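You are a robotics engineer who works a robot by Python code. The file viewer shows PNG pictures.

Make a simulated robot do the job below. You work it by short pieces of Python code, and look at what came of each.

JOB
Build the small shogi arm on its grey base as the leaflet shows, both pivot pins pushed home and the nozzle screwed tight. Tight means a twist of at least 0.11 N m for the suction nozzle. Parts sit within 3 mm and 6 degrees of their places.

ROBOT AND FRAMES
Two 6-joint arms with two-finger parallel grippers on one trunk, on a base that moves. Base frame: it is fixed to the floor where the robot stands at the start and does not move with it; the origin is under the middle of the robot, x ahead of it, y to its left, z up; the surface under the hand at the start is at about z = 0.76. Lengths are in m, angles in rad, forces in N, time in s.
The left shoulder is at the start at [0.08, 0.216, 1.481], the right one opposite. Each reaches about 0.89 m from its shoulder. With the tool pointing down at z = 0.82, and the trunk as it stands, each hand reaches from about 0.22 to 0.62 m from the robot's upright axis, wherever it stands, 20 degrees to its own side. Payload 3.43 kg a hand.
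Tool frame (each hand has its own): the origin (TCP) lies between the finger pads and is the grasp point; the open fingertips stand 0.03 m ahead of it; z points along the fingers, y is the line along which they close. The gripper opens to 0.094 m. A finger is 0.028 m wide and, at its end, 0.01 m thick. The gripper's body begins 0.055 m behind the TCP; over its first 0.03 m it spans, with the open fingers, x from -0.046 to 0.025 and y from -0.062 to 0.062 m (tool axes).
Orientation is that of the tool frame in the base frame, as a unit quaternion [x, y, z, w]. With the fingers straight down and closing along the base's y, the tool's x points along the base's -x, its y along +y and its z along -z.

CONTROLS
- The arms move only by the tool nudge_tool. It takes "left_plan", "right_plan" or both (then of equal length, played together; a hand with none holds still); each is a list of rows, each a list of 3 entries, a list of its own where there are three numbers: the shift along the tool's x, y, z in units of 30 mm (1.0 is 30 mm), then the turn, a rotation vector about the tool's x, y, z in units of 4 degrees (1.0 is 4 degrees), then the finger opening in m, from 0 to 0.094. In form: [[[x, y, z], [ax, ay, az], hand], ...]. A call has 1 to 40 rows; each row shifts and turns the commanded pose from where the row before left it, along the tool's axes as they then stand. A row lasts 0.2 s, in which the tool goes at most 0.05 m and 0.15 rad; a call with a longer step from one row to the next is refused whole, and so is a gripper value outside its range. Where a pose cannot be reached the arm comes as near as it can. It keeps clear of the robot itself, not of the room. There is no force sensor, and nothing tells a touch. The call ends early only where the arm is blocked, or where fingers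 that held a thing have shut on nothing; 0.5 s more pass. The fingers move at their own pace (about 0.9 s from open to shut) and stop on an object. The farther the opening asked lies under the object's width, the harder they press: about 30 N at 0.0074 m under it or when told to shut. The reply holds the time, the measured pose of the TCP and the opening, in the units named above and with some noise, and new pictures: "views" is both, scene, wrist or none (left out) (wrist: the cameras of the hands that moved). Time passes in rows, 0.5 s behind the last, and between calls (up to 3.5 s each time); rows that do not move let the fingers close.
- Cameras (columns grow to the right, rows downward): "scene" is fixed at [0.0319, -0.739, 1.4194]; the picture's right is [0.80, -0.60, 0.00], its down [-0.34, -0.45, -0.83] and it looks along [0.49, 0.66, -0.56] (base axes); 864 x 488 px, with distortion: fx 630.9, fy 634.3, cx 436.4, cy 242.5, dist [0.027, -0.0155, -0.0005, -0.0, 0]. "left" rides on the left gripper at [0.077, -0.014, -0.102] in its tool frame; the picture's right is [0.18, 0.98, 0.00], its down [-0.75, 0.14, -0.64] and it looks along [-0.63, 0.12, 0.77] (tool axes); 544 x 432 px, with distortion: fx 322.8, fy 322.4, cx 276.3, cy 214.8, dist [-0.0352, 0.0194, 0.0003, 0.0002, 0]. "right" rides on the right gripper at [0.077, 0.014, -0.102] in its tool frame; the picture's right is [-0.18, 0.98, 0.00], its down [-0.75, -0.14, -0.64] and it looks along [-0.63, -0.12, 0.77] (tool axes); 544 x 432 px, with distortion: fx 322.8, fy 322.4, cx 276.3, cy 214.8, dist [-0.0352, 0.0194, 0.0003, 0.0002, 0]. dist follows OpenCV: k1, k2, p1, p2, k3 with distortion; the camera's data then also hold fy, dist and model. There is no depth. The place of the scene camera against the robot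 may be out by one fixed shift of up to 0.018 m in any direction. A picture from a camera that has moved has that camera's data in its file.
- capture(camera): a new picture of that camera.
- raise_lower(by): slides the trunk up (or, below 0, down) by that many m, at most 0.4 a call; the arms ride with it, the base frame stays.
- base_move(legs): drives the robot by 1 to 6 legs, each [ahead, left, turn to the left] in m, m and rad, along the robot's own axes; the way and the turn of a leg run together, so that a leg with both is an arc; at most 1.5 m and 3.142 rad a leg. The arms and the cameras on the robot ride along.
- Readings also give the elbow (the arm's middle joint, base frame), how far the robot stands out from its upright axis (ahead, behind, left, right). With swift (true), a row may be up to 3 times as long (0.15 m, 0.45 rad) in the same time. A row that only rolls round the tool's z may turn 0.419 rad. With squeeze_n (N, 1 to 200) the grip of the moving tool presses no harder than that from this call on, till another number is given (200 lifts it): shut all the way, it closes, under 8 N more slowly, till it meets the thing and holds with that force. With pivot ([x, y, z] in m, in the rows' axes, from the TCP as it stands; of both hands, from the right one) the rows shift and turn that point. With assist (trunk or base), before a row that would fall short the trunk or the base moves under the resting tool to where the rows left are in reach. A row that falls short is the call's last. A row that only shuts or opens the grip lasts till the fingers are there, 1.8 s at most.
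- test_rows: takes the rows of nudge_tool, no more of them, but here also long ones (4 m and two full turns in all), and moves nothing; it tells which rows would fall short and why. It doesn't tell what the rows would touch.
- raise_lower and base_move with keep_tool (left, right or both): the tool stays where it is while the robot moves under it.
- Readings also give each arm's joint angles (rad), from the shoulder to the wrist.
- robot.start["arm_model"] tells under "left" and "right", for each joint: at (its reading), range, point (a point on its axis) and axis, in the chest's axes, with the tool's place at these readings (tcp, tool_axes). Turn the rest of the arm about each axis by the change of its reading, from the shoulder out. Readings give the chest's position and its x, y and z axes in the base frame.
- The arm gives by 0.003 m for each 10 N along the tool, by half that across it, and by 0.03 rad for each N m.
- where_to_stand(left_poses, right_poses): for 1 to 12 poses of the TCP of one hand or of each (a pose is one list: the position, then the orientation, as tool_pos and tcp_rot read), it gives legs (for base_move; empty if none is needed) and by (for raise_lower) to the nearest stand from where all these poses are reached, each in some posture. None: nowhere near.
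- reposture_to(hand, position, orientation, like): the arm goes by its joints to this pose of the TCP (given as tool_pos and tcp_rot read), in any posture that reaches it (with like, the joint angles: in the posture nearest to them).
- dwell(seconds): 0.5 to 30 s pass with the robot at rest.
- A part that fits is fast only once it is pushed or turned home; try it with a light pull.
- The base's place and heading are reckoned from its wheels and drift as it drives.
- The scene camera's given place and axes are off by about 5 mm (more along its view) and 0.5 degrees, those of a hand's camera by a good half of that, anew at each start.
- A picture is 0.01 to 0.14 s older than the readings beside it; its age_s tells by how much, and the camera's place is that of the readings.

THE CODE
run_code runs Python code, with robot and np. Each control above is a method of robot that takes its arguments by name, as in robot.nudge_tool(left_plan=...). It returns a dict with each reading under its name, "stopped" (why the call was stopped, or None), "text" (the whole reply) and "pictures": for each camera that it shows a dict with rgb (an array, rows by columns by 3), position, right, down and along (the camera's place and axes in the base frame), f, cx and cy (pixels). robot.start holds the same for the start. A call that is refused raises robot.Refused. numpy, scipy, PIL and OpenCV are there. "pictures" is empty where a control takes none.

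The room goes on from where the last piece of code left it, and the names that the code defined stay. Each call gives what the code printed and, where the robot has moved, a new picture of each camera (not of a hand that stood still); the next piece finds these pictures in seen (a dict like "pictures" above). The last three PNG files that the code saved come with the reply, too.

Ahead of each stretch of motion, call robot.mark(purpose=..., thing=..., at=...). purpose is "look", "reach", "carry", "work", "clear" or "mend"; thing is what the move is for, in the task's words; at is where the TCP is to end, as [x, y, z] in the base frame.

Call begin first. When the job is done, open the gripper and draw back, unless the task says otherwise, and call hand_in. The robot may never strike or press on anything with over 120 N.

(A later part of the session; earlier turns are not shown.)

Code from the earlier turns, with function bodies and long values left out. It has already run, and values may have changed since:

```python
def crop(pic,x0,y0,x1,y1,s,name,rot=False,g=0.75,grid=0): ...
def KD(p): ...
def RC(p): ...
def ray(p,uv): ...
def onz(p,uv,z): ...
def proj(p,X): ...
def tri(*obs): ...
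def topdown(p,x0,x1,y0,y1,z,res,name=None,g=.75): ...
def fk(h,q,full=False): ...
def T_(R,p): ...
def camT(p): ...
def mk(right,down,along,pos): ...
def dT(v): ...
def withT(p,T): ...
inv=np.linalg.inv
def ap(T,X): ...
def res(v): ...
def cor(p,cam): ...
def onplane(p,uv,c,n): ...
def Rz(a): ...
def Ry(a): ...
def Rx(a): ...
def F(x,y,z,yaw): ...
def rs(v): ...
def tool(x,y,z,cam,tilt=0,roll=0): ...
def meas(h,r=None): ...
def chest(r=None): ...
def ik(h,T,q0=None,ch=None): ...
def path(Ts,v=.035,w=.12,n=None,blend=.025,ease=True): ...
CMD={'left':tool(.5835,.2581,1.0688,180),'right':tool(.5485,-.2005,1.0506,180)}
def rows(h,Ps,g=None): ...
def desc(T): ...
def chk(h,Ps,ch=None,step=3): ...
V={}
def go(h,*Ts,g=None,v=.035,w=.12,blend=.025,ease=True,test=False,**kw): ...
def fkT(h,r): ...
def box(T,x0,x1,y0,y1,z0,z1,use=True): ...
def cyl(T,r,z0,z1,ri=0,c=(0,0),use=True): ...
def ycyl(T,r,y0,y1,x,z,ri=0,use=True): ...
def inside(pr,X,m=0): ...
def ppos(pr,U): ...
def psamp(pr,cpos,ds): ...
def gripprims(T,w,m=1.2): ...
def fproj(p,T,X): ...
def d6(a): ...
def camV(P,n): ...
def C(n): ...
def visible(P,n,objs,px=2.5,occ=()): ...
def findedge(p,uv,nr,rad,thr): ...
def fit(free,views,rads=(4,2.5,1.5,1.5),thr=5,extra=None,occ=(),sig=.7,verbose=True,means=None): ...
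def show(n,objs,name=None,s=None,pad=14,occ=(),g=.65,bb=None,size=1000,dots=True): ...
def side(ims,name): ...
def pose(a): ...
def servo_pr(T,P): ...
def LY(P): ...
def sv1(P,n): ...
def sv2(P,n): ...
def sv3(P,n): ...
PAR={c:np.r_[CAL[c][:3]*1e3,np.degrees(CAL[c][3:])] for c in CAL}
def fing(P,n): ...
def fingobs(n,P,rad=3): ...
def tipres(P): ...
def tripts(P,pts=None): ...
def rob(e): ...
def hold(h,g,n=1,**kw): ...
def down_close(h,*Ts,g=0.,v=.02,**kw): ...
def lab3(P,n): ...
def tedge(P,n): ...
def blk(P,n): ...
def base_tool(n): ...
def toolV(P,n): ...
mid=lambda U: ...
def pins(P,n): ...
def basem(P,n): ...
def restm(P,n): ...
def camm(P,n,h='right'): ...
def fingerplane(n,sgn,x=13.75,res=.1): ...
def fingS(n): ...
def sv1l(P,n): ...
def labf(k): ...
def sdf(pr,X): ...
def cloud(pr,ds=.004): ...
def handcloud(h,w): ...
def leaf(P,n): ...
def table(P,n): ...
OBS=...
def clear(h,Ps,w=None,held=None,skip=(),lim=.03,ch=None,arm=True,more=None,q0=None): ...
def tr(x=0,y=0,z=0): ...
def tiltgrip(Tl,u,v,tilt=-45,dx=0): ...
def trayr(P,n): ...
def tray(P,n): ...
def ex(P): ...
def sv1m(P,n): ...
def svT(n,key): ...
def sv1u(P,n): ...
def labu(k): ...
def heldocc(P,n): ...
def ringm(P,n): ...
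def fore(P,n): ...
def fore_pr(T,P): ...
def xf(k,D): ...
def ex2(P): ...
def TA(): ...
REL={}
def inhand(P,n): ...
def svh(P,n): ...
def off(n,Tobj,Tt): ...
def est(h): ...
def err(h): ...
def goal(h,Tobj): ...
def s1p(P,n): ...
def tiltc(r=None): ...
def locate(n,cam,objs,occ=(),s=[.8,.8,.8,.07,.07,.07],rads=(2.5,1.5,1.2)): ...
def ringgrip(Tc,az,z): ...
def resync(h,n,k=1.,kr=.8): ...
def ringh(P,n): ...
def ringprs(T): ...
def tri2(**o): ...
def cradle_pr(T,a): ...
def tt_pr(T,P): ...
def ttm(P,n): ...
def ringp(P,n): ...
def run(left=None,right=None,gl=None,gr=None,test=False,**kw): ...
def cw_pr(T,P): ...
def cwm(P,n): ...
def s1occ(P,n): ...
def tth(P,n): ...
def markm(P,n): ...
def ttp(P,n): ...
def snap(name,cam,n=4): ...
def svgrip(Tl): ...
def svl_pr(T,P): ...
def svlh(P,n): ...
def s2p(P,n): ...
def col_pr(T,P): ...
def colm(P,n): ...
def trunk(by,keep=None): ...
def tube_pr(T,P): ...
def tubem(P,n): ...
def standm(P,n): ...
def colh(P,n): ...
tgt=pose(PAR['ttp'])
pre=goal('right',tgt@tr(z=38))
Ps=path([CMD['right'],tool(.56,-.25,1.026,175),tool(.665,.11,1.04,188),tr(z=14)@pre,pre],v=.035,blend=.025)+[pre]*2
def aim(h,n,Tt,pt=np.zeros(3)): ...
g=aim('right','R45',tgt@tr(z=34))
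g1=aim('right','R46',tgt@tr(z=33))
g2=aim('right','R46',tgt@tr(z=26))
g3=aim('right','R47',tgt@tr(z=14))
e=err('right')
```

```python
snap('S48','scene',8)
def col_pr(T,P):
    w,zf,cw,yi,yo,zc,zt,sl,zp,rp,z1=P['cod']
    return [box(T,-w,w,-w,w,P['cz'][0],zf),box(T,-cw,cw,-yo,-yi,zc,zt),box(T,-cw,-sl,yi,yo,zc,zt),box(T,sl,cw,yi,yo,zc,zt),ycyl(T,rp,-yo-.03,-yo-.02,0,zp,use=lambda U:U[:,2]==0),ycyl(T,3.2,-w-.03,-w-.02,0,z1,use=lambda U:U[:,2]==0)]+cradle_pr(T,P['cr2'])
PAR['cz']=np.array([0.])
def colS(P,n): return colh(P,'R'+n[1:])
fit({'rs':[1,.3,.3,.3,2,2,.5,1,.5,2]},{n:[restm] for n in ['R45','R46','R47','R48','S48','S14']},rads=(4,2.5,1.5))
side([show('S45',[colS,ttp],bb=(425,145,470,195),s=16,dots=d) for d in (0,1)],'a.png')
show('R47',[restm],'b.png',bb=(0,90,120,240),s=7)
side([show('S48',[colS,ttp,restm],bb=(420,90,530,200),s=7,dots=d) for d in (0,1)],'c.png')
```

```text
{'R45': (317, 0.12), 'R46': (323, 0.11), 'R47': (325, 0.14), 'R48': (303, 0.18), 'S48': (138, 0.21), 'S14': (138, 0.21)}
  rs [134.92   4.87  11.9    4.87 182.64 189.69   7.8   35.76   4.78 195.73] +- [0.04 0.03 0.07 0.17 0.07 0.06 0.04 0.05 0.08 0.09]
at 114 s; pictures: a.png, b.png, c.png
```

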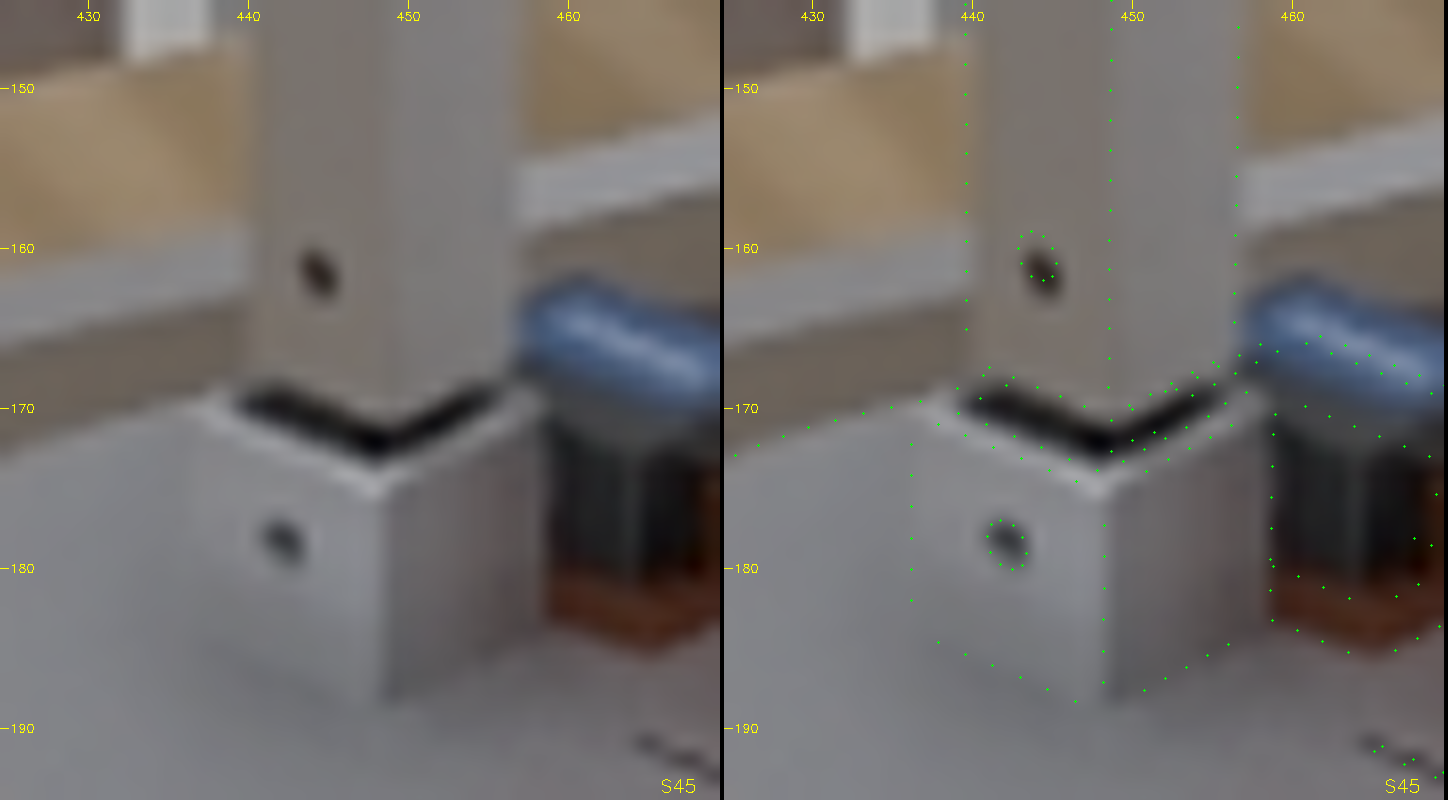

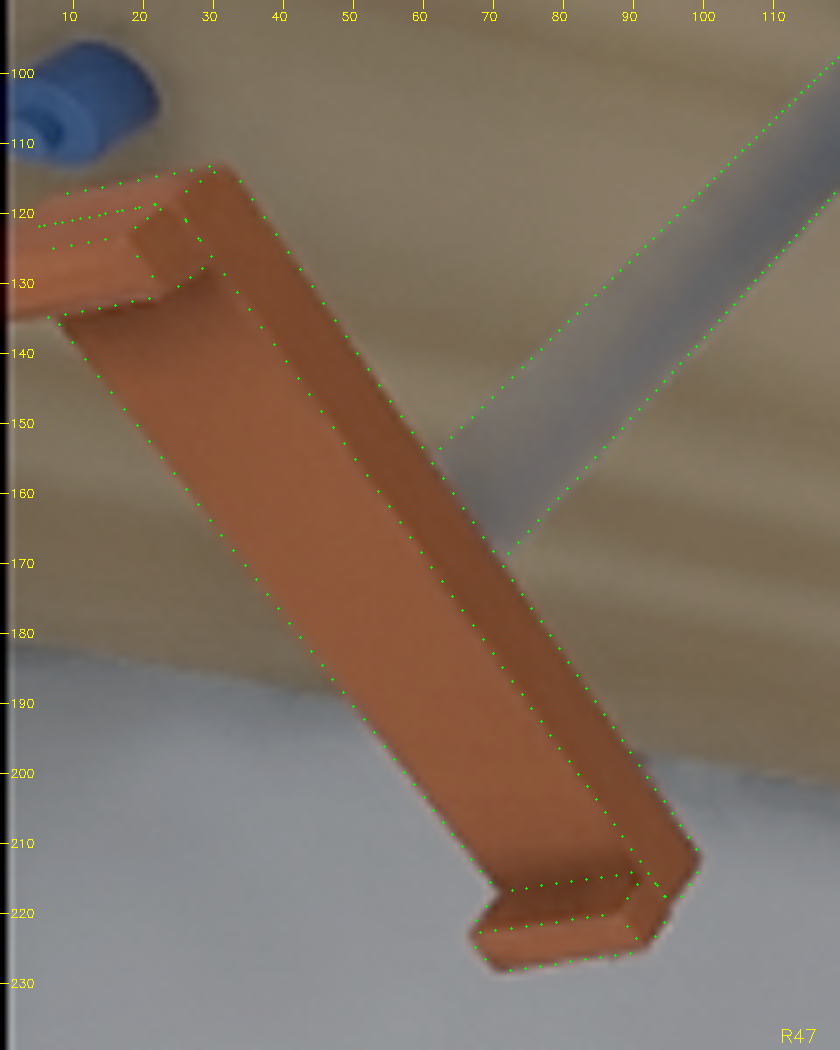

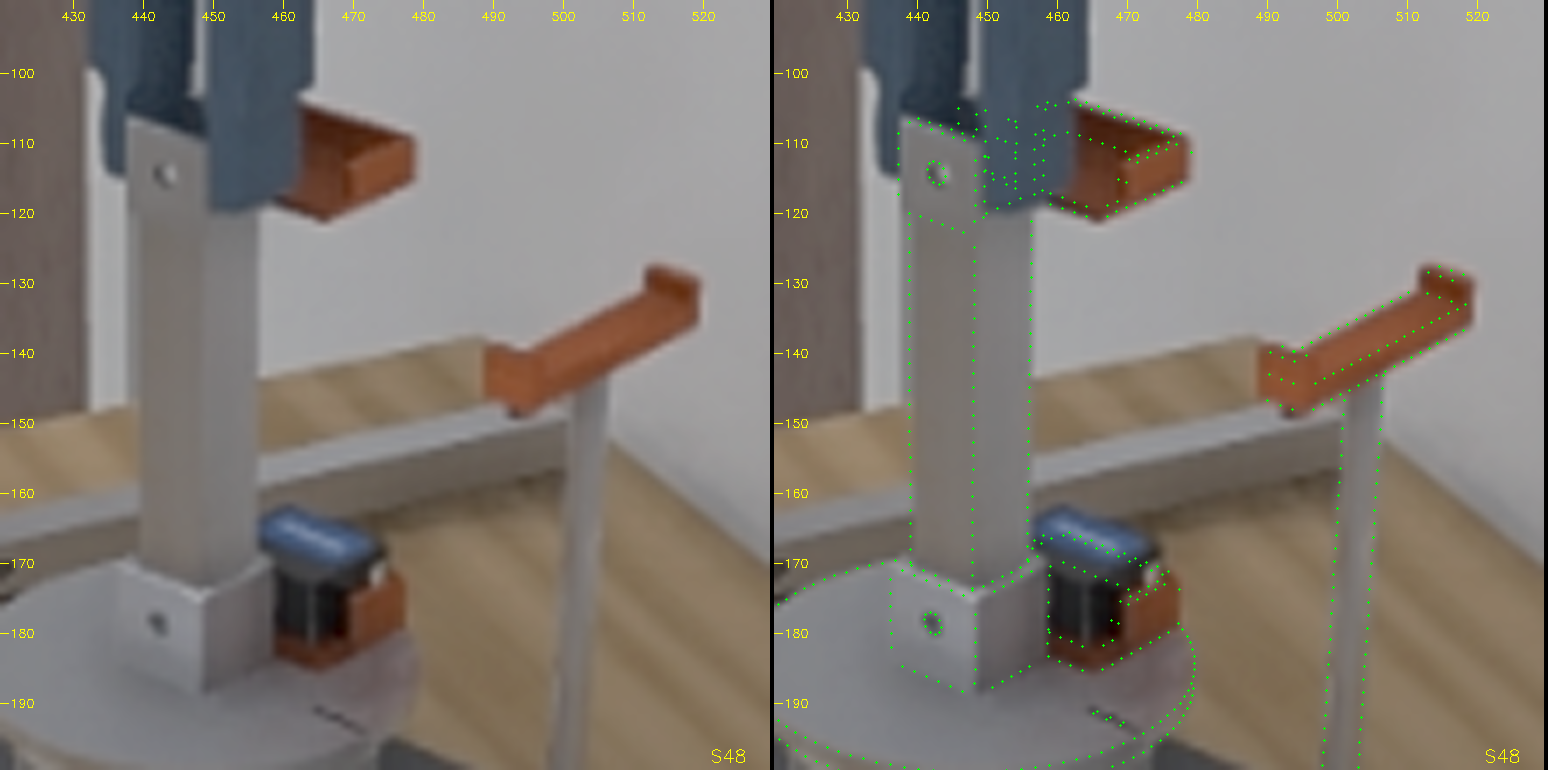

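```python
PAR['cz'][0]=-2;PAR['cod'][10]=15.5
PAR['colp']=np.array([0,0,3.,0,0,0])
def TC(P): return pose(P['ttp'])@d6(P['colp'])
def colp(P,n): return col_pr(TC(P),P)
OBS['col']=colp
T1=tr(z=5.5)@CMD['right'];T2=tr(-6,-1,26)@T1
robot.mark(purpose='clear',thing='upper arm',at=T2[:3,3].tolist())
run(right=[T1,T1]+path([T1,T2],n=3,ease=False),gr=[0,.042,.042,.042,.042])
locate('R49','right',[basem,restm,fore,markm],[colp,ttp,s2p,ringp],rads=(3,2,1.2))
fit({'ttp':[.5,.5,.3,1],'colp':[.3,.3,.5,1,1,1]},{'R49':[ttp,colp,s2p]},rads=(3,2,1.2))
# pin frame: origin at the head's inner face, y along the shank
def pinT(i,P=PAR): a=P['pind'];return pose(P['blk'])@F(-a[5]*1e-3,-a[i]*1e-3,a[2]*1e-3,-90)
PT_=27
def pingrip(Tp,back=1.6,dz=-2.):
    G=tool(0,0,0,-90,PT_);G[:3,3]=np.array([0,-back,dz])*1e-3-ap(G,[-.014,0,.03]);return Tp@G
G=pingrip(pinT(0));pre=pinT(0)@tr(0,-12,22)@inv(pinT(0))@G
Ps=path([T2,tool(.66,.12,1.0,186,8),tr(0,25,45)@pre,pre],v=.04,blend=.04)+[pre]
clear('right',Ps+[G],w=.03);run(right=Ps+[G,pinT(0)@tr(0,-30,0)@inv(pinT(0))@G],gr=.03,test=True)
clear('right',[pinT(0)@tr(0,-y,0)@inv(pinT(0))@G for y in (15,20,25,30)],w=.015,skip=['pins'])
show('R49',[ttp,colp,s2p],'a.png')
```

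```text
right rows 5 [0.7401 0.1714 1.0229] az -168.75 zdir [ 0.0024 -0.0038 -1.    ] err mm [ 1.1 -0.8  2.9] rot [-0.06  0.09  0.1 ] w 0.0417 q [-0.363, 0.475, 0.0, 1.319, -0.005, -1.792, 0.168]
t 115.8 chest [0.1767, 0.2036, 1.4981] stopped None
{'R49': (631, 0.11)}
  vR49 [-0.46 -0.4   0.56 -0.01 -0.06  0.05] +- [0.17 0.26 0.09 0.04 0.03 0.03]
R49 [0.7398 0.171  1.0211] az -168.78 zdir [ 0.0035 -0.0046 -1.    ] vs cmd [ 0.84 -1.22  1.06]
{'R49': (789, 0.15)}
  ttp [745.69 171.9  817.44 -78.92] +- [0.08 0.05 0.19 0.13]
  colp [ 0.06 -0.4   2.44 -0.18  0.07 -0.29] +- [0.12 0.23 0.23 0.07 0.05 0.15]
clear: {'fing-blk': (np.float64(2.5), 19), 'fing-col': (np.float64(5.0), 0), 'fing-table': (np.float64(6.6), 19), 'fing-pins': (np.float64(7.6), 19), 'fing-sv3': (np.float64(20.7), 19)}
  ik err 0.0000 qmin [-0.36 -0.41  1.32 -0.04 -1.79 -1.26] qmax [ 1.3   0.42  1.99  0.48 -1.    0.21] last [ 1.26 -0.13  1.32  0.48 -1.   -1.26]
right hand would fall short: row 11, 12, 13, 14, 15, 16, 17, 18, 21 (row 11: the arm would meet the robot's body; short by 0.015 m and 0.017 rad; another posture of the arm reaches the last pose; with assist the robot looks for a place from which the rows are in reach)
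clear: {'fing-sv3': (np.float64(-2.5), 3), 'fing-table': (np.float64(6.6), 0), 'fing-blk': (np.float64(17.5), 0)}
  ik err 0.0000 qmin [ 1.31 -0.17  1.34  0.49 -1.04 -1.36] qmax [ 1.36 -0.15  1.36  0.5  -1.02 -1.31] last [ 1.36 -0.17  1.36  0.5  -1.04 -1.36]
at 116 s; pictures: scene, right, a.png
```

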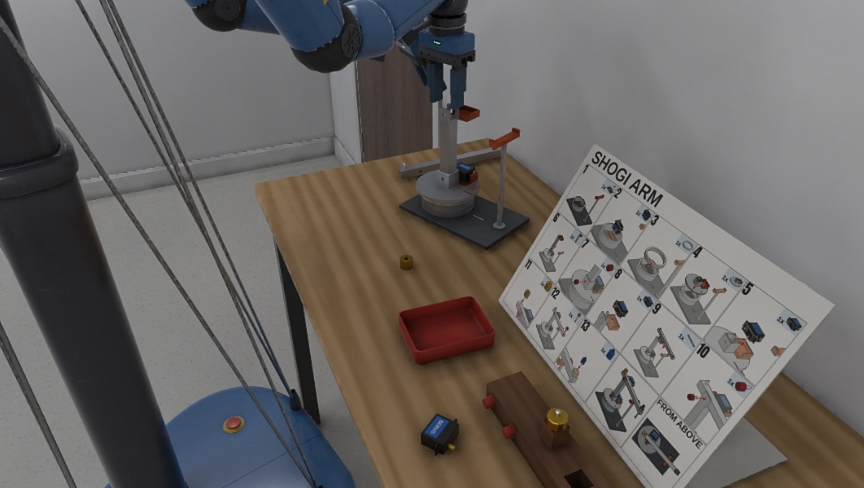

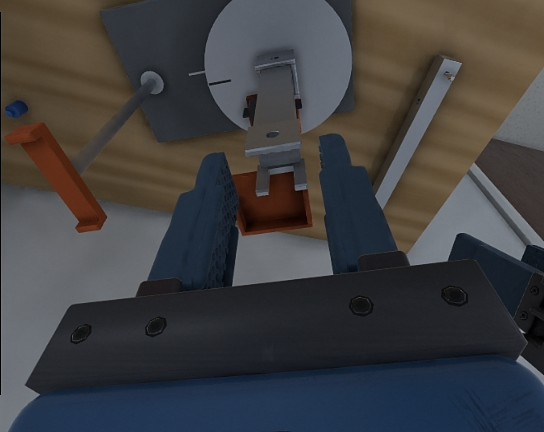

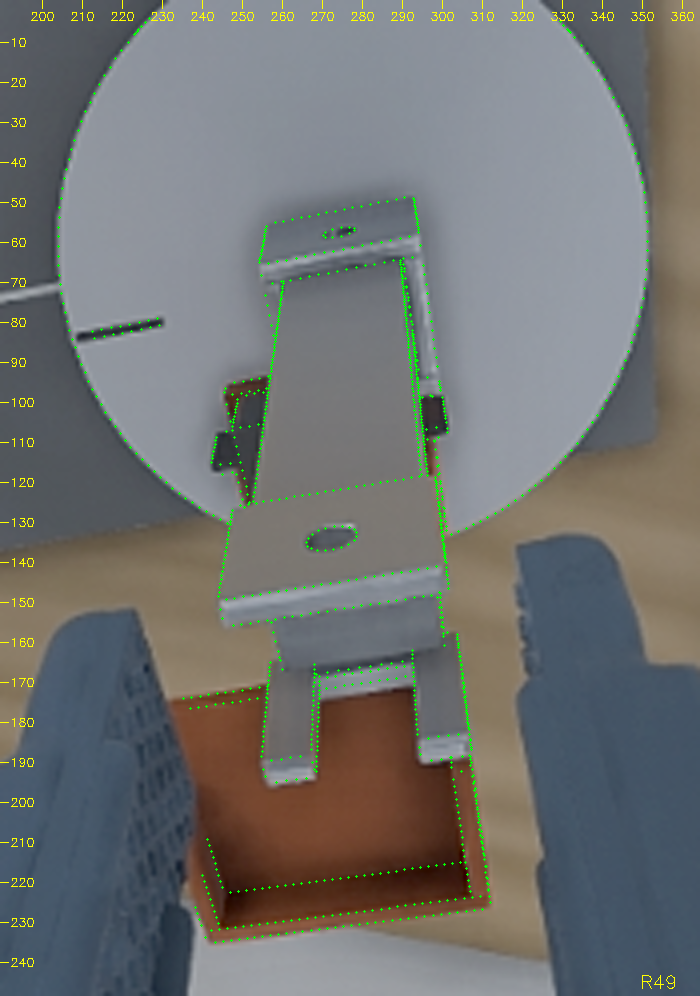

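```python
def inF(T,D): return T@D@inv(T)
Tp=pinT(1);G=pingrip(Tp);pre=inF(Tp,tr(0,-8,22))@G
Ps=path([T2,tool(.67,.11,1.0,186,3),tool(.59,-.15,.925,176,5),tool(.455,-.315,.87,168,18),pre],v=.04,blend=.04)+[pre]
clear('right',Ps+[G],w=.03);run(right=Ps+[G,inF(Tp,tr(0,-15,0))@G,inF(Tp,tr(0,-30,0))@G,inF(Tp,tr(0,-30,40))@G],gr=.03,test=True)
clear('right',[inF(Tp,tr(0,-y,0))@G for y in (15,20,25,30)],w=.015,skip=['pins'])
```

```text
clear: {'fing-blk': (np.float64(2.5), 20), 'fing-col': (np.float64(4.8), 0), 'fing-table': (np.float64(6.6), 20), 'fing-pins': (np.float64(7.6), 20), 'fing-sv3': (np.float64(22.8), 20), 'fing-tube': (np.float64(26.8), 17)}
  ik err 0.0000 qmin [-0.35 -0.12  1.18 -0.01 -1.81 -1.35] qmax [ 1.37  0.43  1.77  0.5  -1.03  0.18] last [ 1.35  0.01  1.18  0.5  -1.03 -1.35]
every row is in reach
clear: {'fing-table': (np.float64(6.6), 0), 'fing-sv3': (np.float64(13.4), 3), 'fing-blk': (np.float64(17.5), 0)}
  ik err 0.0000 qmin [ 1.39 -0.03  1.2   0.5  -1.07 -1.43] qmax [ 1.43 -0.01  1.22  0.51 -1.05 -1.39] last [ 1.43 -0.03  1.22  0.51 -1.07 -1.43]
at 116 s; pictures: scene
```

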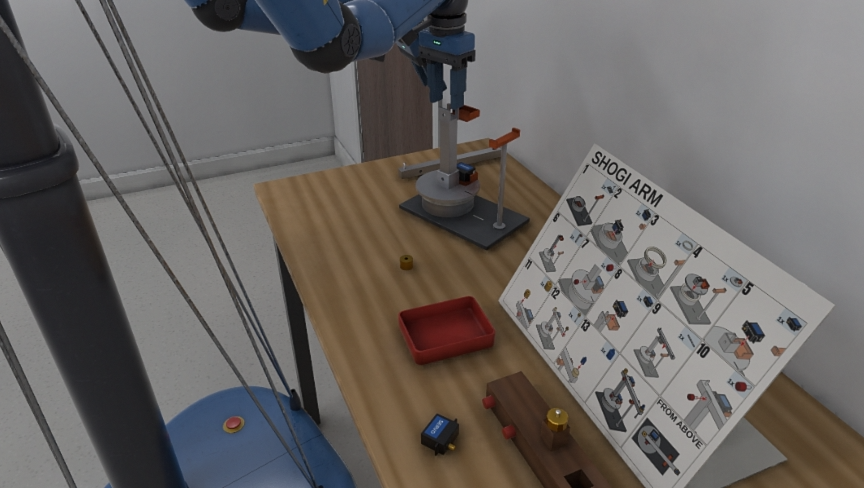

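```python
resync('right','R49',1,.3)
Ps=path([CMD['right'],tr(-30,-6,4)@CMD['right'],tool(.67,.11,1.0,186,3),tool(.59,-.15,.925,176,5),tool(.455,-.315,.87,168,18),pre],v=.04,blend=.04)+[pre]
clear('right',Ps[:5],w=.042)
robot.mark(purpose='reach',thing='lower pivot pin',at=G[:3,3].tolist())
run(right=Ps,gr=[.042]*5+[.032]*(len(Ps)-5))
locate('R50','right',[blk,tubem,standm,sv3,lab3,pins],s=[1,1,1,.1,.1,.1],rads=(4,2,1.2))
fit({'pind':.5},{n:[pins] for n in ['R50','R34','R22','R4','R5','R41']},occ=[blk],rads=(2,1.2))
show('R50',[blk,pins,tubem,standm],'a.png',size=1500)
```

```text
clear: {'fing-col': (np.float64(11.2), 0)}
  ik err 0.0000 qmin [-0.36  0.11  1.38 -0.01 -1.84  0.11] qmax [-0.18  0.44  1.73 -0.   -1.78  0.18] last [-0.18  0.11  1.73 -0.01 -1.78  0.11]
right rows 20 [ 0.4122 -0.3438  0.8232] az 167.50 zdir [ 0.4413 -0.0973 -0.8921] err mm [ 0.2 -1.3  1. ] rot [0.06 0.12 0.14] w 0.0317 q [1.368, -0.033, 0.0, 1.306, 0.476, -1.115, -1.326]
t 120.2 chest [0.1768, 0.2035, 1.4981] stopped None
{'R50': (592, 0.19)}
  vR50 [ 0.35  0.35 -0.32  0.2  -0.09  0.07] +- [0.1  0.1  0.09 0.03 0.04 0.02]
R50 [ 0.4113 -0.3432  0.8232] az 167.35 zdir [ 0.4413 -0.1006 -0.8917] vs cmd [-0.78 -0.73  0.96]
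{'R50': (114, 0.17), 'R34': (76, 0.19), 'R22': (62, 0.18), 'R4': (60, 0.35), 'R5': (23, 0.31), 'R41': (55, 0.17)}
  pind [19.7  74.52 20.62  7.56 12.63  0.8 ] +- [0.06 0.06 0.09 0.04 0.09 0.11]
at 120 s; pictures: scene, right, a.png
```

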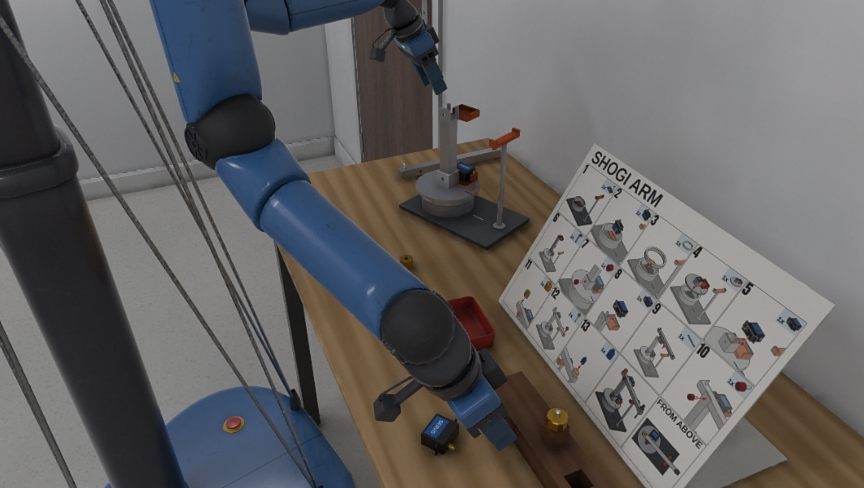

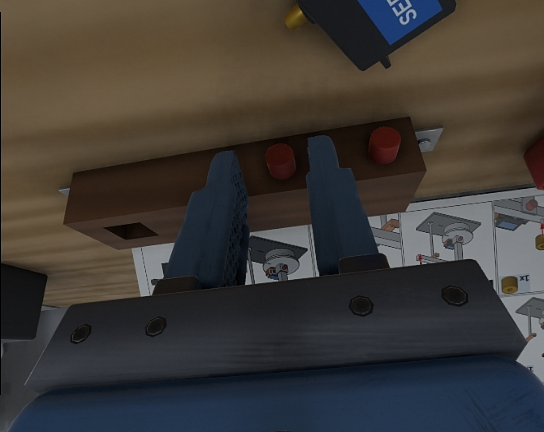

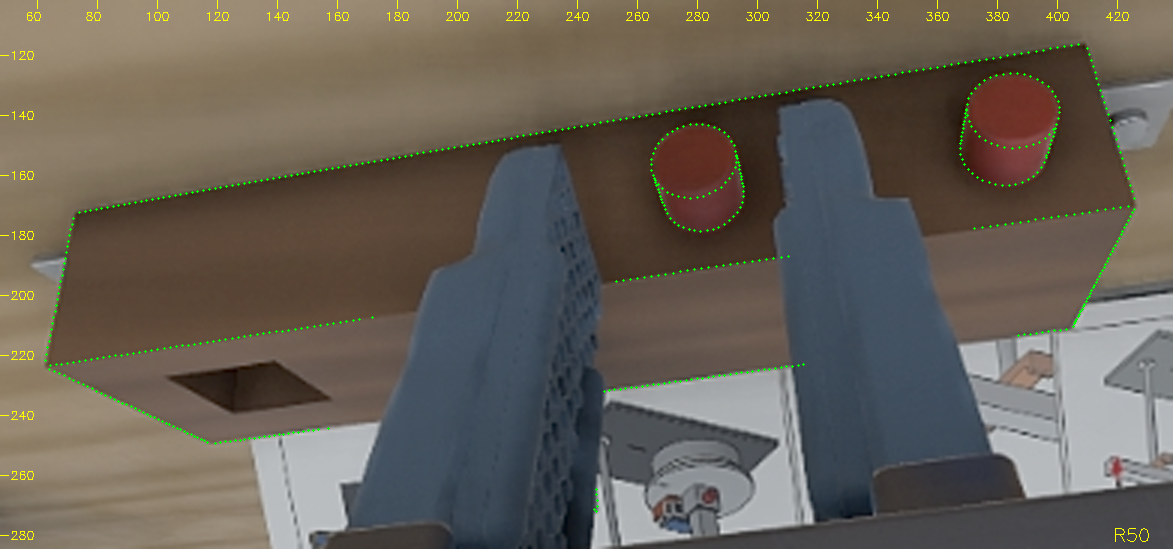

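```python
import inspect
show('R50',[blk,pins,sv3],'a.png',bb=(0,0,544,432))
from PIL import Image
Image.fromarray(V['R50']['rgb']).resize((1088,864),Image.LANCZOS).save('b.png')
import os;print([f for f in os.listdir('.') if f.endswith('.png')], os.getcwd())
```

```text
['R2.png', 'a.png', 'R0.png', 'R15.png', 'c.png', 'R14.png', 'R1.png', 'b.png'] /workdir/runs/start0
at 120 s; pictures: a.png, b.png
```

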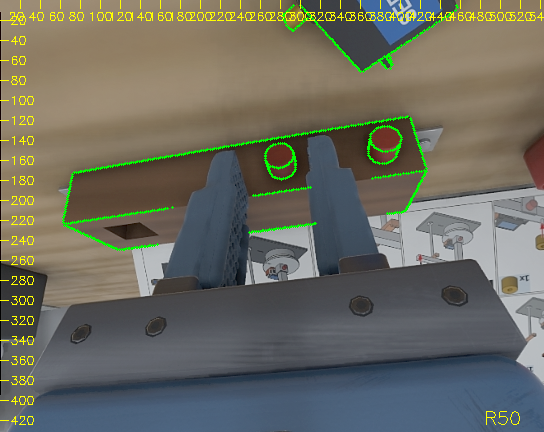

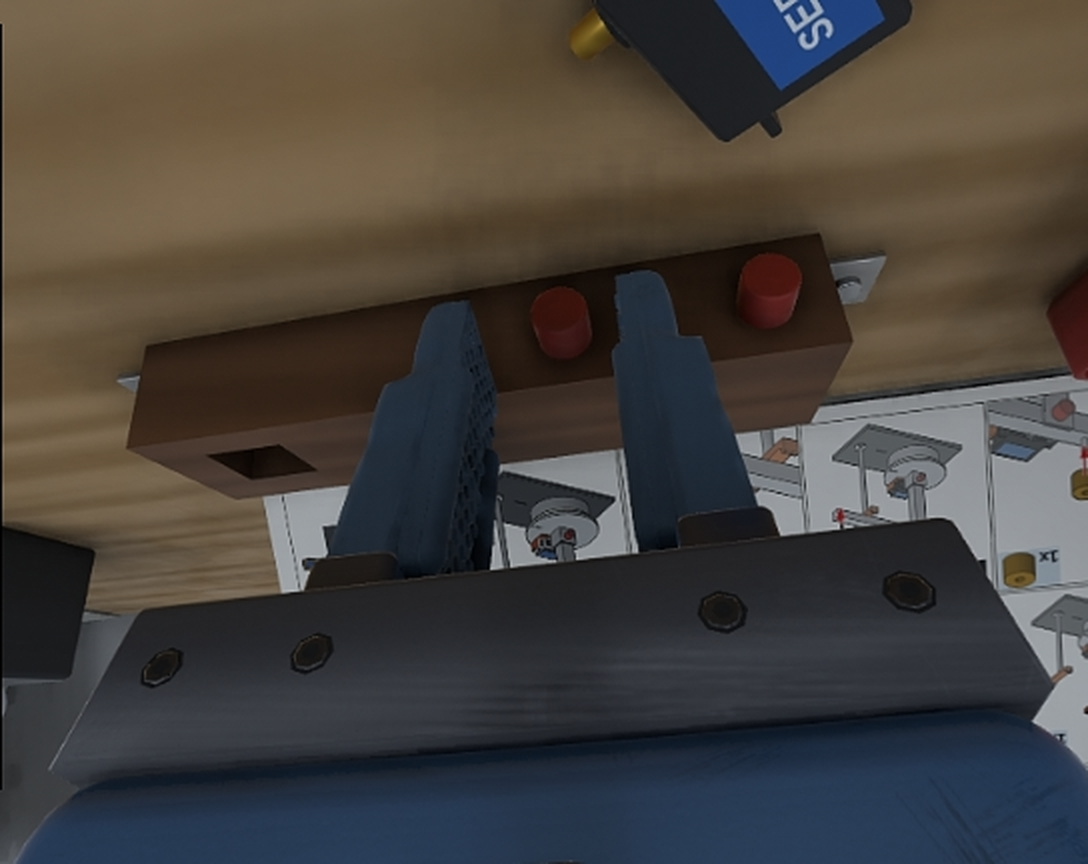

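```python
print(list(V.keys()))
snap('S50','scene')
Image.fromarray(V['S50']['rgb']).resize((1728,976),Image.LANCZOS).save('a.png')
k=[n for n in V if n[0]=='S'][0]
Image.fromarray(V[k]['rgb']).resize((1728,976),Image.LANCZOS).save('b.png')
```

```text
['S0', 'L0', 'R0', 'R1', 'S1', 'R2', 'S2', 'R3', 'S3', 'R4', 'S4', 'R5', 'S5', 'R6', 'S6', 'R7', 'S7', 'R8', 'S8', 'R9', 'S9', 'R10', 'S10', 'R11', 'R12', 'S12', 'R13', 'S13', 'R14', 'L14', 'S14', 'R15', 'L15', 'S15', 'R16', 'S16', 'R17', 'R18', 'R19', 'R20', 'R21', 'R22', 'L22', 'S22', 'L23', 'L24', 'L25', 'L26', 'L27', 'S27', 'L28', 'L29', 'L30', 'S30', 'L31', 'L32', 'S32', 'L33', 'L34', 'R34', 'L35', 'L36', 'L37', 'L38', 'L39', 'L40', 'S40', 'R40', 'R41', 'R42', 'R43', 'R44', 'R45', 'S45', 'R46', 'R47', 'R48', 'S48', 'R49', 'R50']
at 120 s; pictures: a.png, b.png
```

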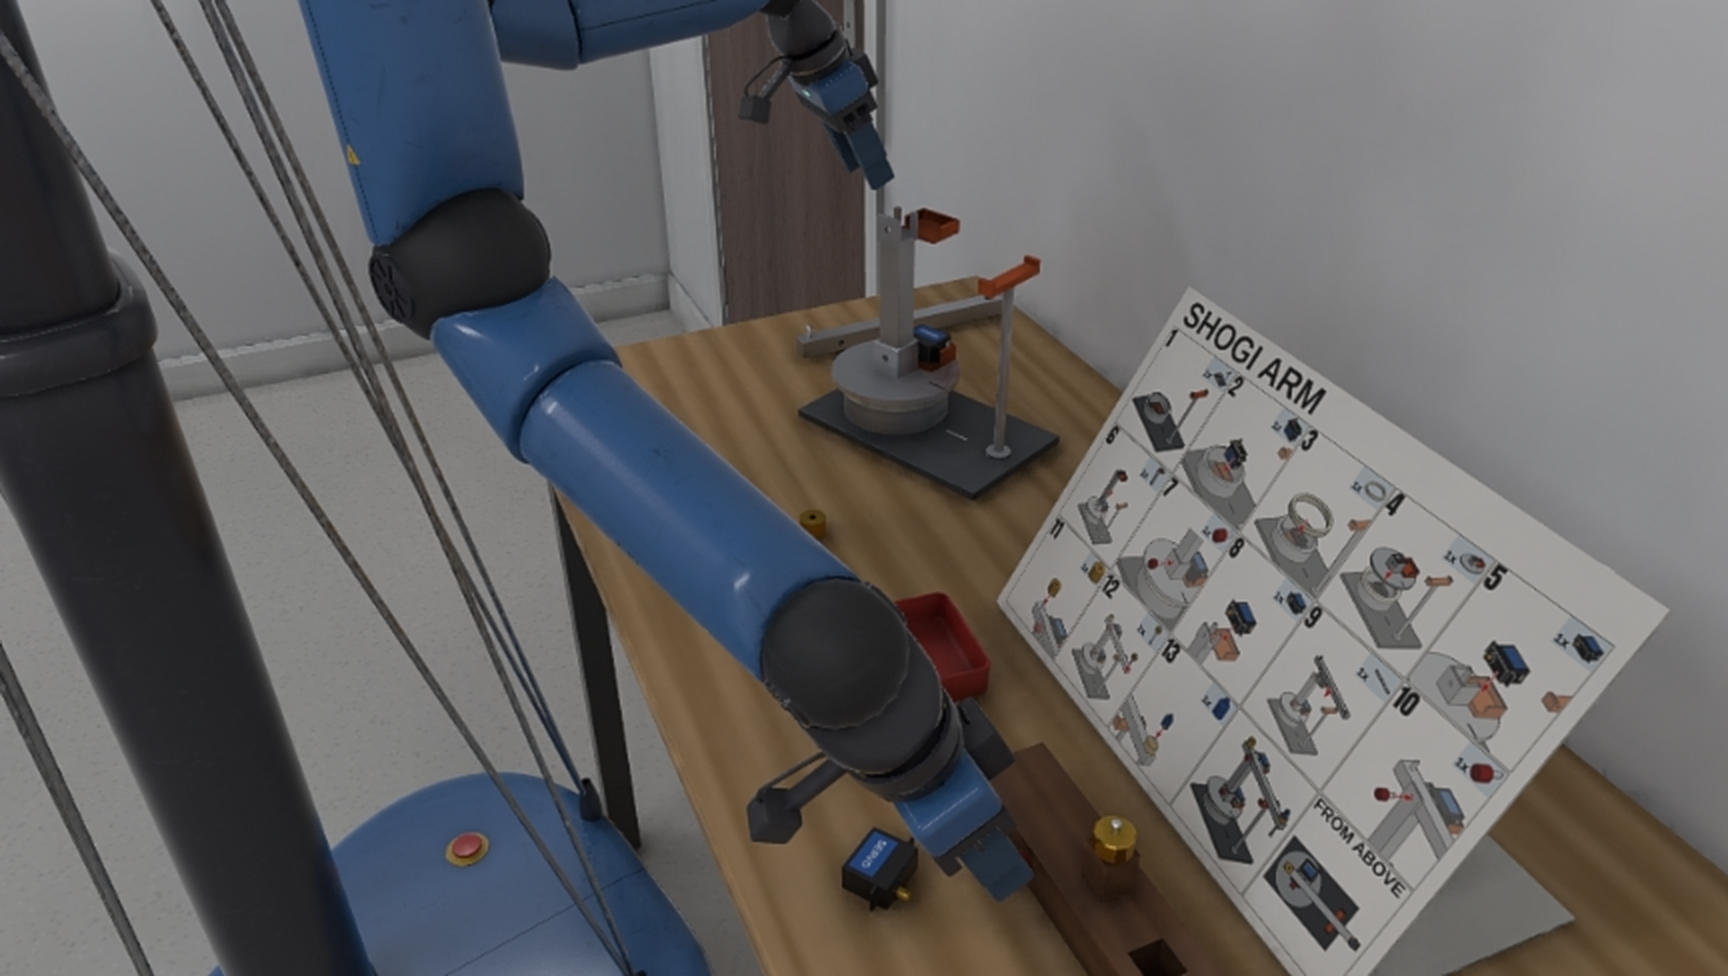

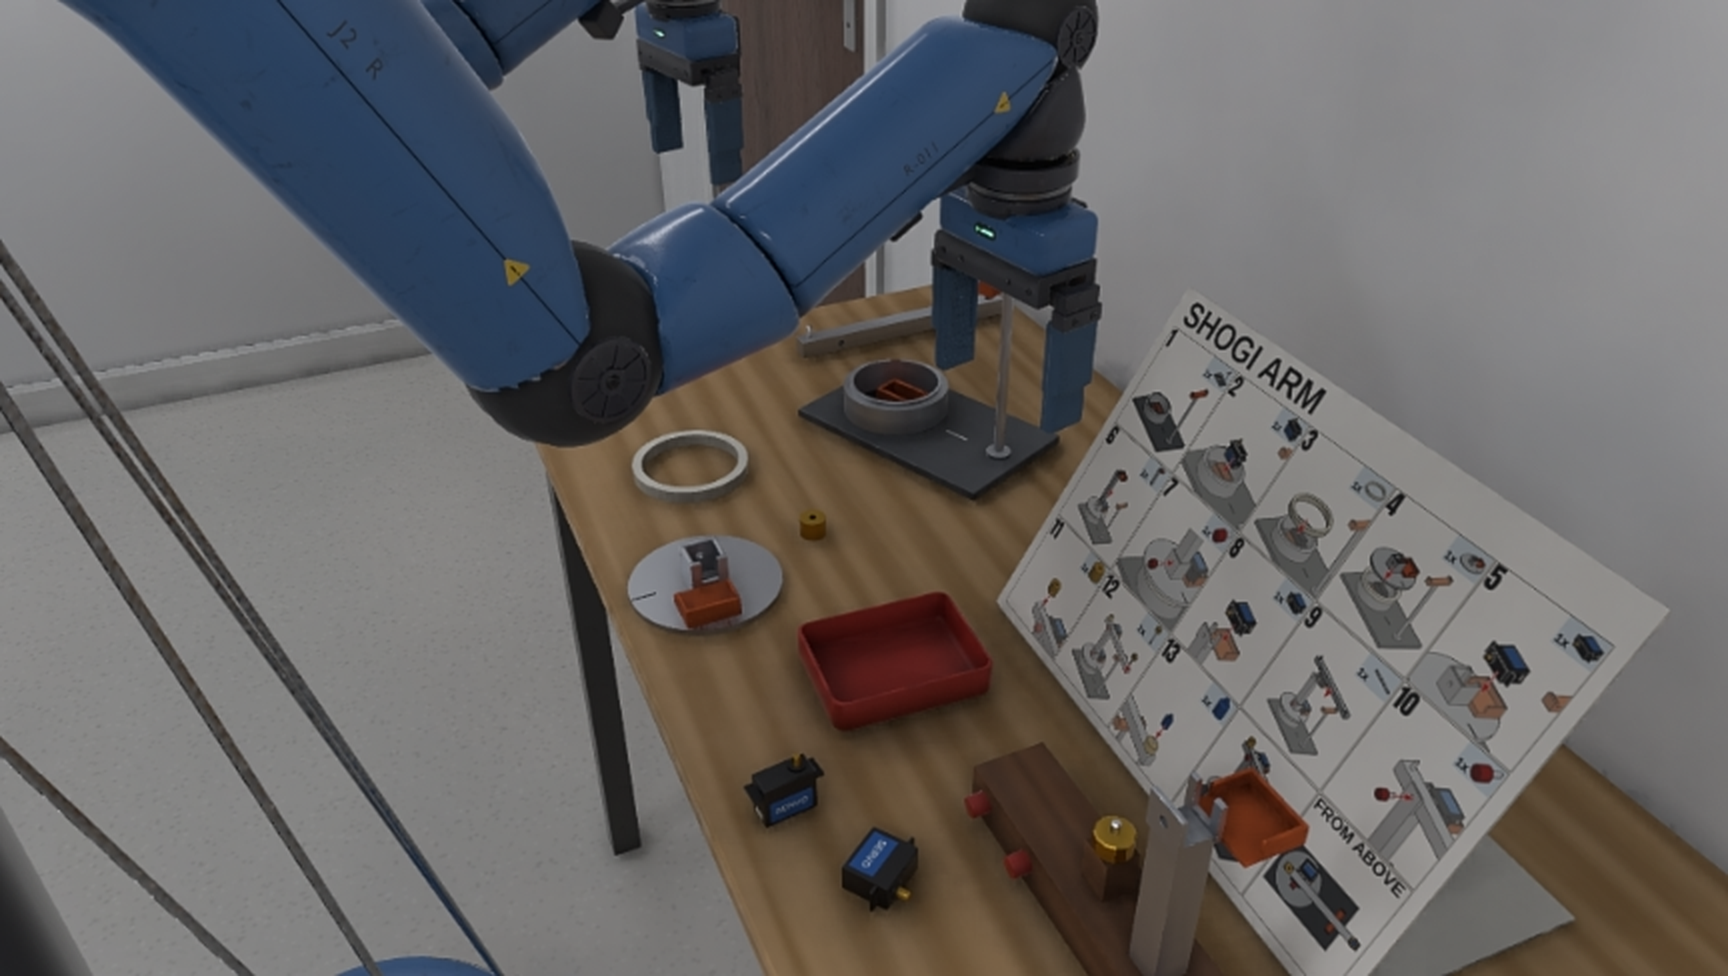

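```python
resync('right','R50',1,.3)
Tp=pinT(1);G=pingrip(Tp);print(desc(G))
robot.mark(purpose='reach',thing='lower pivot pin',at=G[:3,3].tolist())
r=down_close('right',G)
print(r['text'][:600])
locate('R51','right',[blk,sv3])
show('R51',[blk,pins],'a.png',bb=(150,100,400,300))
```

```text
[ 0.42   -0.3441  0.7998] az 167.35 zdir [ 0.443  -0.0994 -0.891 ]
right rows 6 [ 0.4206 -0.3439  0.8005] az 167.55 zdir [ 0.4466 -0.1013 -0.889 ] err mm [0.6 0.2 0.7] rot [-0.22 -0.21  0.2 ] w 0.0133 q [1.344, 0.003, 0.0, 1.18, 0.504, -1.023, -1.354]
t 122.3 chest [0.1767, 0.2033, 1.4981] stopped None
t: 122.3
left_tool_pos: [0.827, 0.3432, 0.9795]
left_tcp_rot: [0.092, 0.972, -0.018, 0.217]
left_width: 0.0502
left_joint angles: [-0.127, 0.386, 0.0, 1.269, 0.023, -1.216, -0.068]
left_elbow: [0.4254, 0.3971, 1.1765]
right_tool_pos: [0.4206, -0.3439, 0.8005]
right_tcp_rot: [0.105, 0.966, -0.027, 0.234]
right_width: 0.0133
right_joint angles: [1.344, 0.003, 0.0, 1.18, 0.504, -1.023, -1.354]
right_elbow: [0.2656, -0.0503, 1.1391]
right joints allow a turn about the tool's z of: [4.363, -1.571]
trunk travel left (down, up): [-0.83, 0.01]
robot x, y, heading: [0.1764, 0.203, 0.005]
stands out: [0
{'R51': (495, 0.24)}
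  vR51 [ 0.17  0.07 -0.59  0.15 -0.02  0.05] +- [0.07 0.06 0.06 0.02 0.03 0.02]
R51 [ 0.4199 -0.3438  0.8   ] az 167.39 zdir [ 0.4464 -0.1038 -0.8888] vs cmd [-0.17  0.39  0.2 ]
at 122 s; pictures: scene, right, a.png
```

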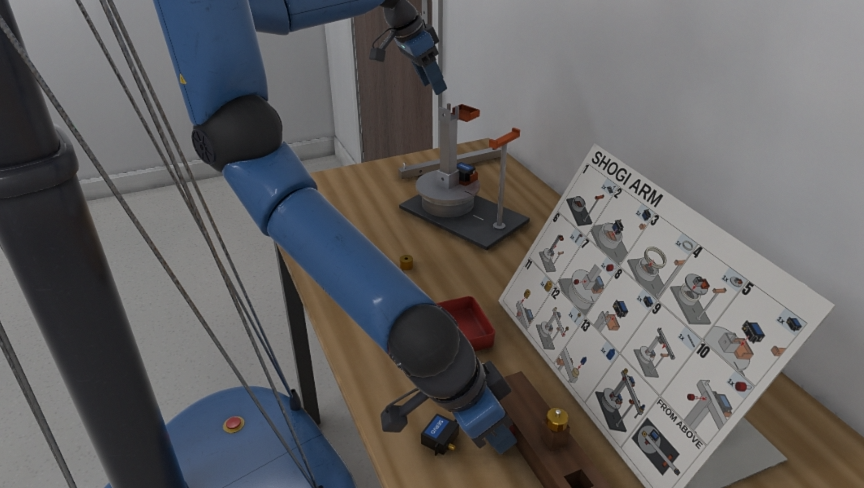

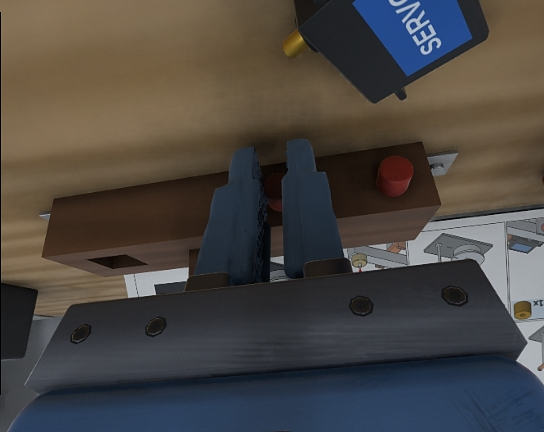

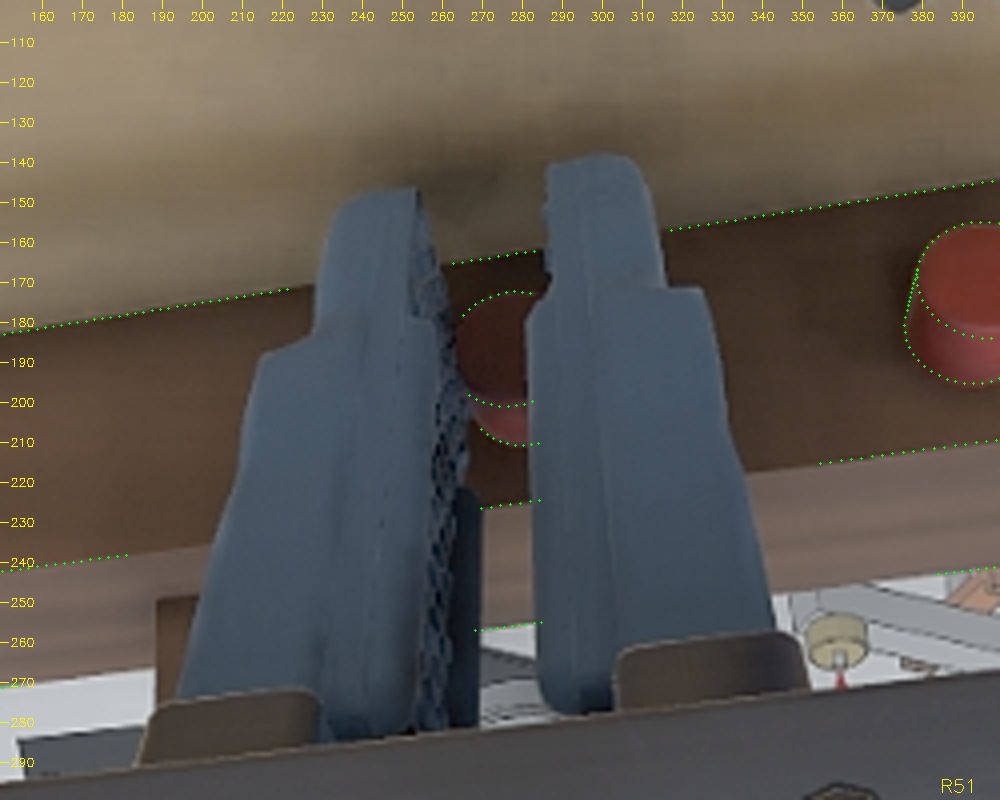

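```python
REL['right']=inv(toolV(PAR,'R51'))@Tp;PAR['h']=np.zeros(6)
G=CMD['right'].copy()
T1=inF(Tp,tr(0,-30,0))@G
robot.mark(purpose='carry',thing='lower pivot pin',at=T1[:3,3].tolist())
r=go('right',T1,v=.012)
locate('R52','right',[blk,sv3])
show('R52',[blk],'a.png',bb=(200,130,350,270),dots=True)
snap('S52','scene');crop('S52',(460,400,560,480),'b.png') if False else Image.fromarray(V['S52']['rgb'][390:480,450:570]).resize((1080,810),Image.BICUBIC).save('b.png')
```

```text
right rows 5 [ 0.3923 -0.3371  0.7983] az 167.44 zdir [ 0.4447 -0.1016 -0.8899] err mm [ 1.6  0.5 -1.5] rot [-0.19 -0.1   0.08] w 0.0134 q [1.431, -0.028, 0.0, 1.213, 0.511, -1.063, -1.436]
t 123.8 chest [0.1767, 0.2034, 1.4981] stopped None
{'R52': (524, 0.2)}
  vR52 [ 0.   -0.44 -0.87  0.03  0.01 -0.  ] +- [0.07 0.06 0.07 0.03 0.04 0.02]
R52 [ 0.391  -0.3376  0.7995] az 167.49 zdir [ 0.4451 -0.1017 -0.8897] vs cmd [ 0.26 -0.   -0.34]
at 124 s; pictures: scene, right, a.png, b.png
```

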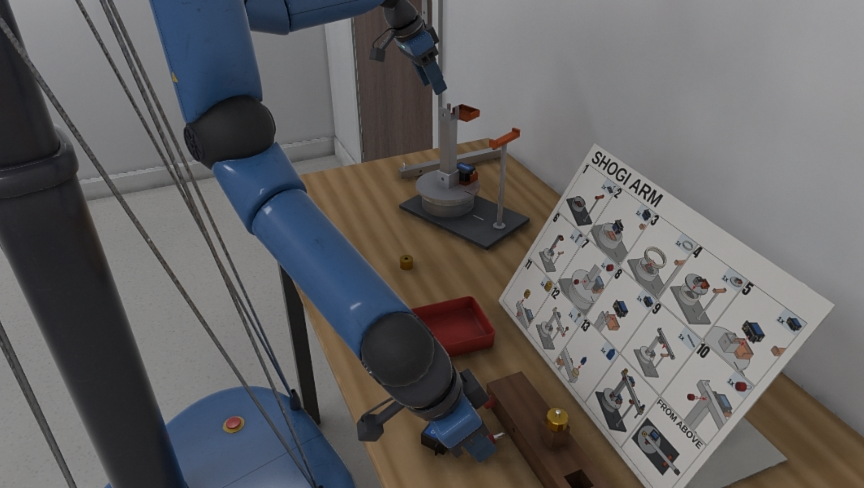

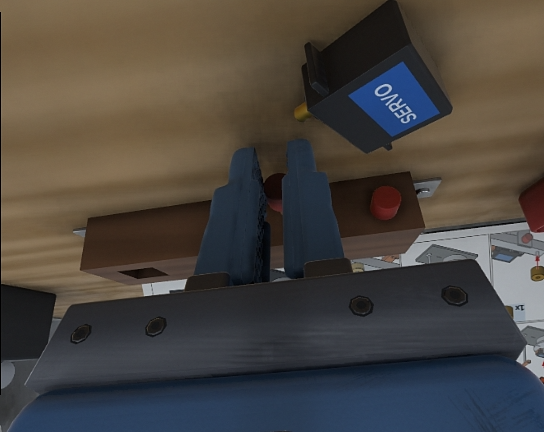

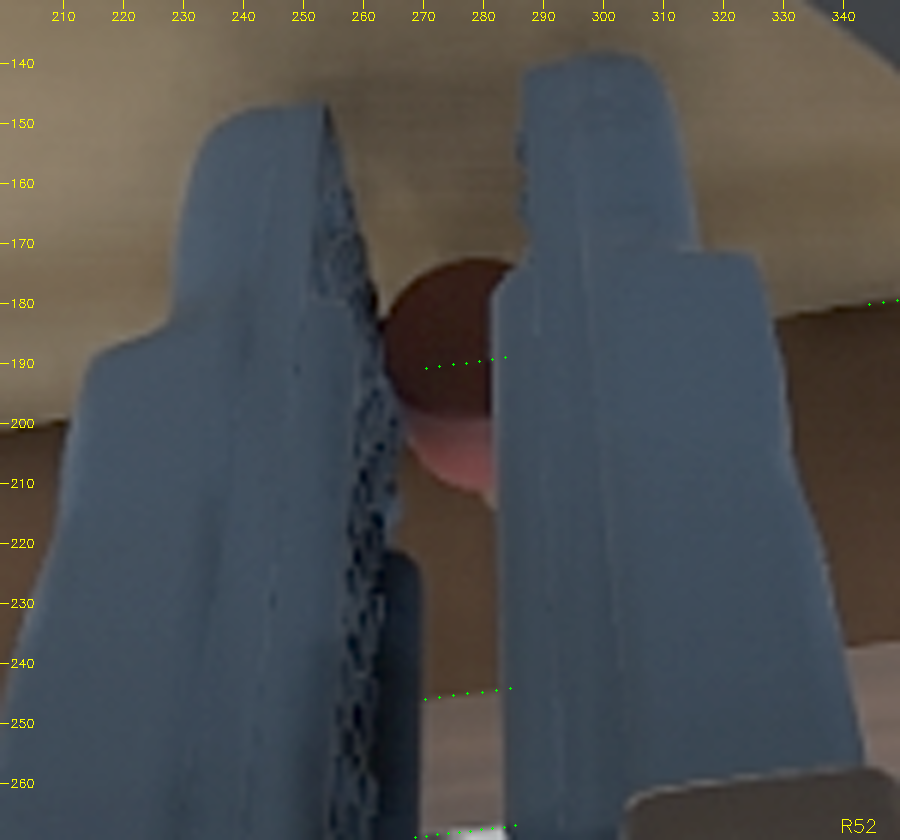

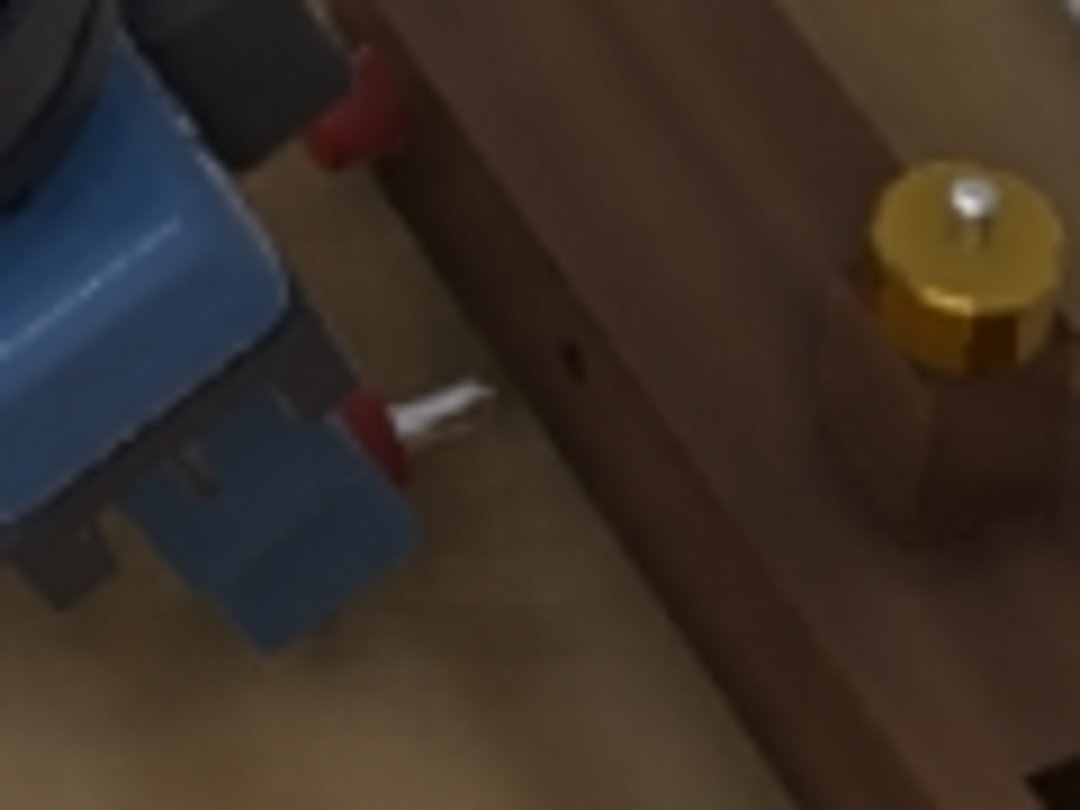

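```python
PAR['pnd']=np.array([7.5,11.9,2.9,15.])
def pin_pr(T,P):
    r,hh,rs,L=P['pnd'];return [ycyl(T,r,-hh,0,0,0),ycyl(T,rs,0,L,0,0)]
def pinh(P,n): return pin_pr(inhand(P,n if V[n]['cam']!='scene' else V[n]['via']),P)
def fingS(P,n): return fing(P,V[n]['via'])
V['S52']['via']='R52'
snap('S52','scene',12);V['S52']['via']='R52'
a=show('S52',[pinh,fingS,blk],'a.png',bb=(470,415,525,468),size=900,dots=True)
b=show('R52',[pinh,fing],'b.png',bb=(245,160,305,230),size=900,dots=True)
c=show('R51',[pinh,fing],'c.png',bb=(245,160,305,230),size=900,dots=True)
```

```text
at 124 s; pictures: a.png, b.png, c.png
```

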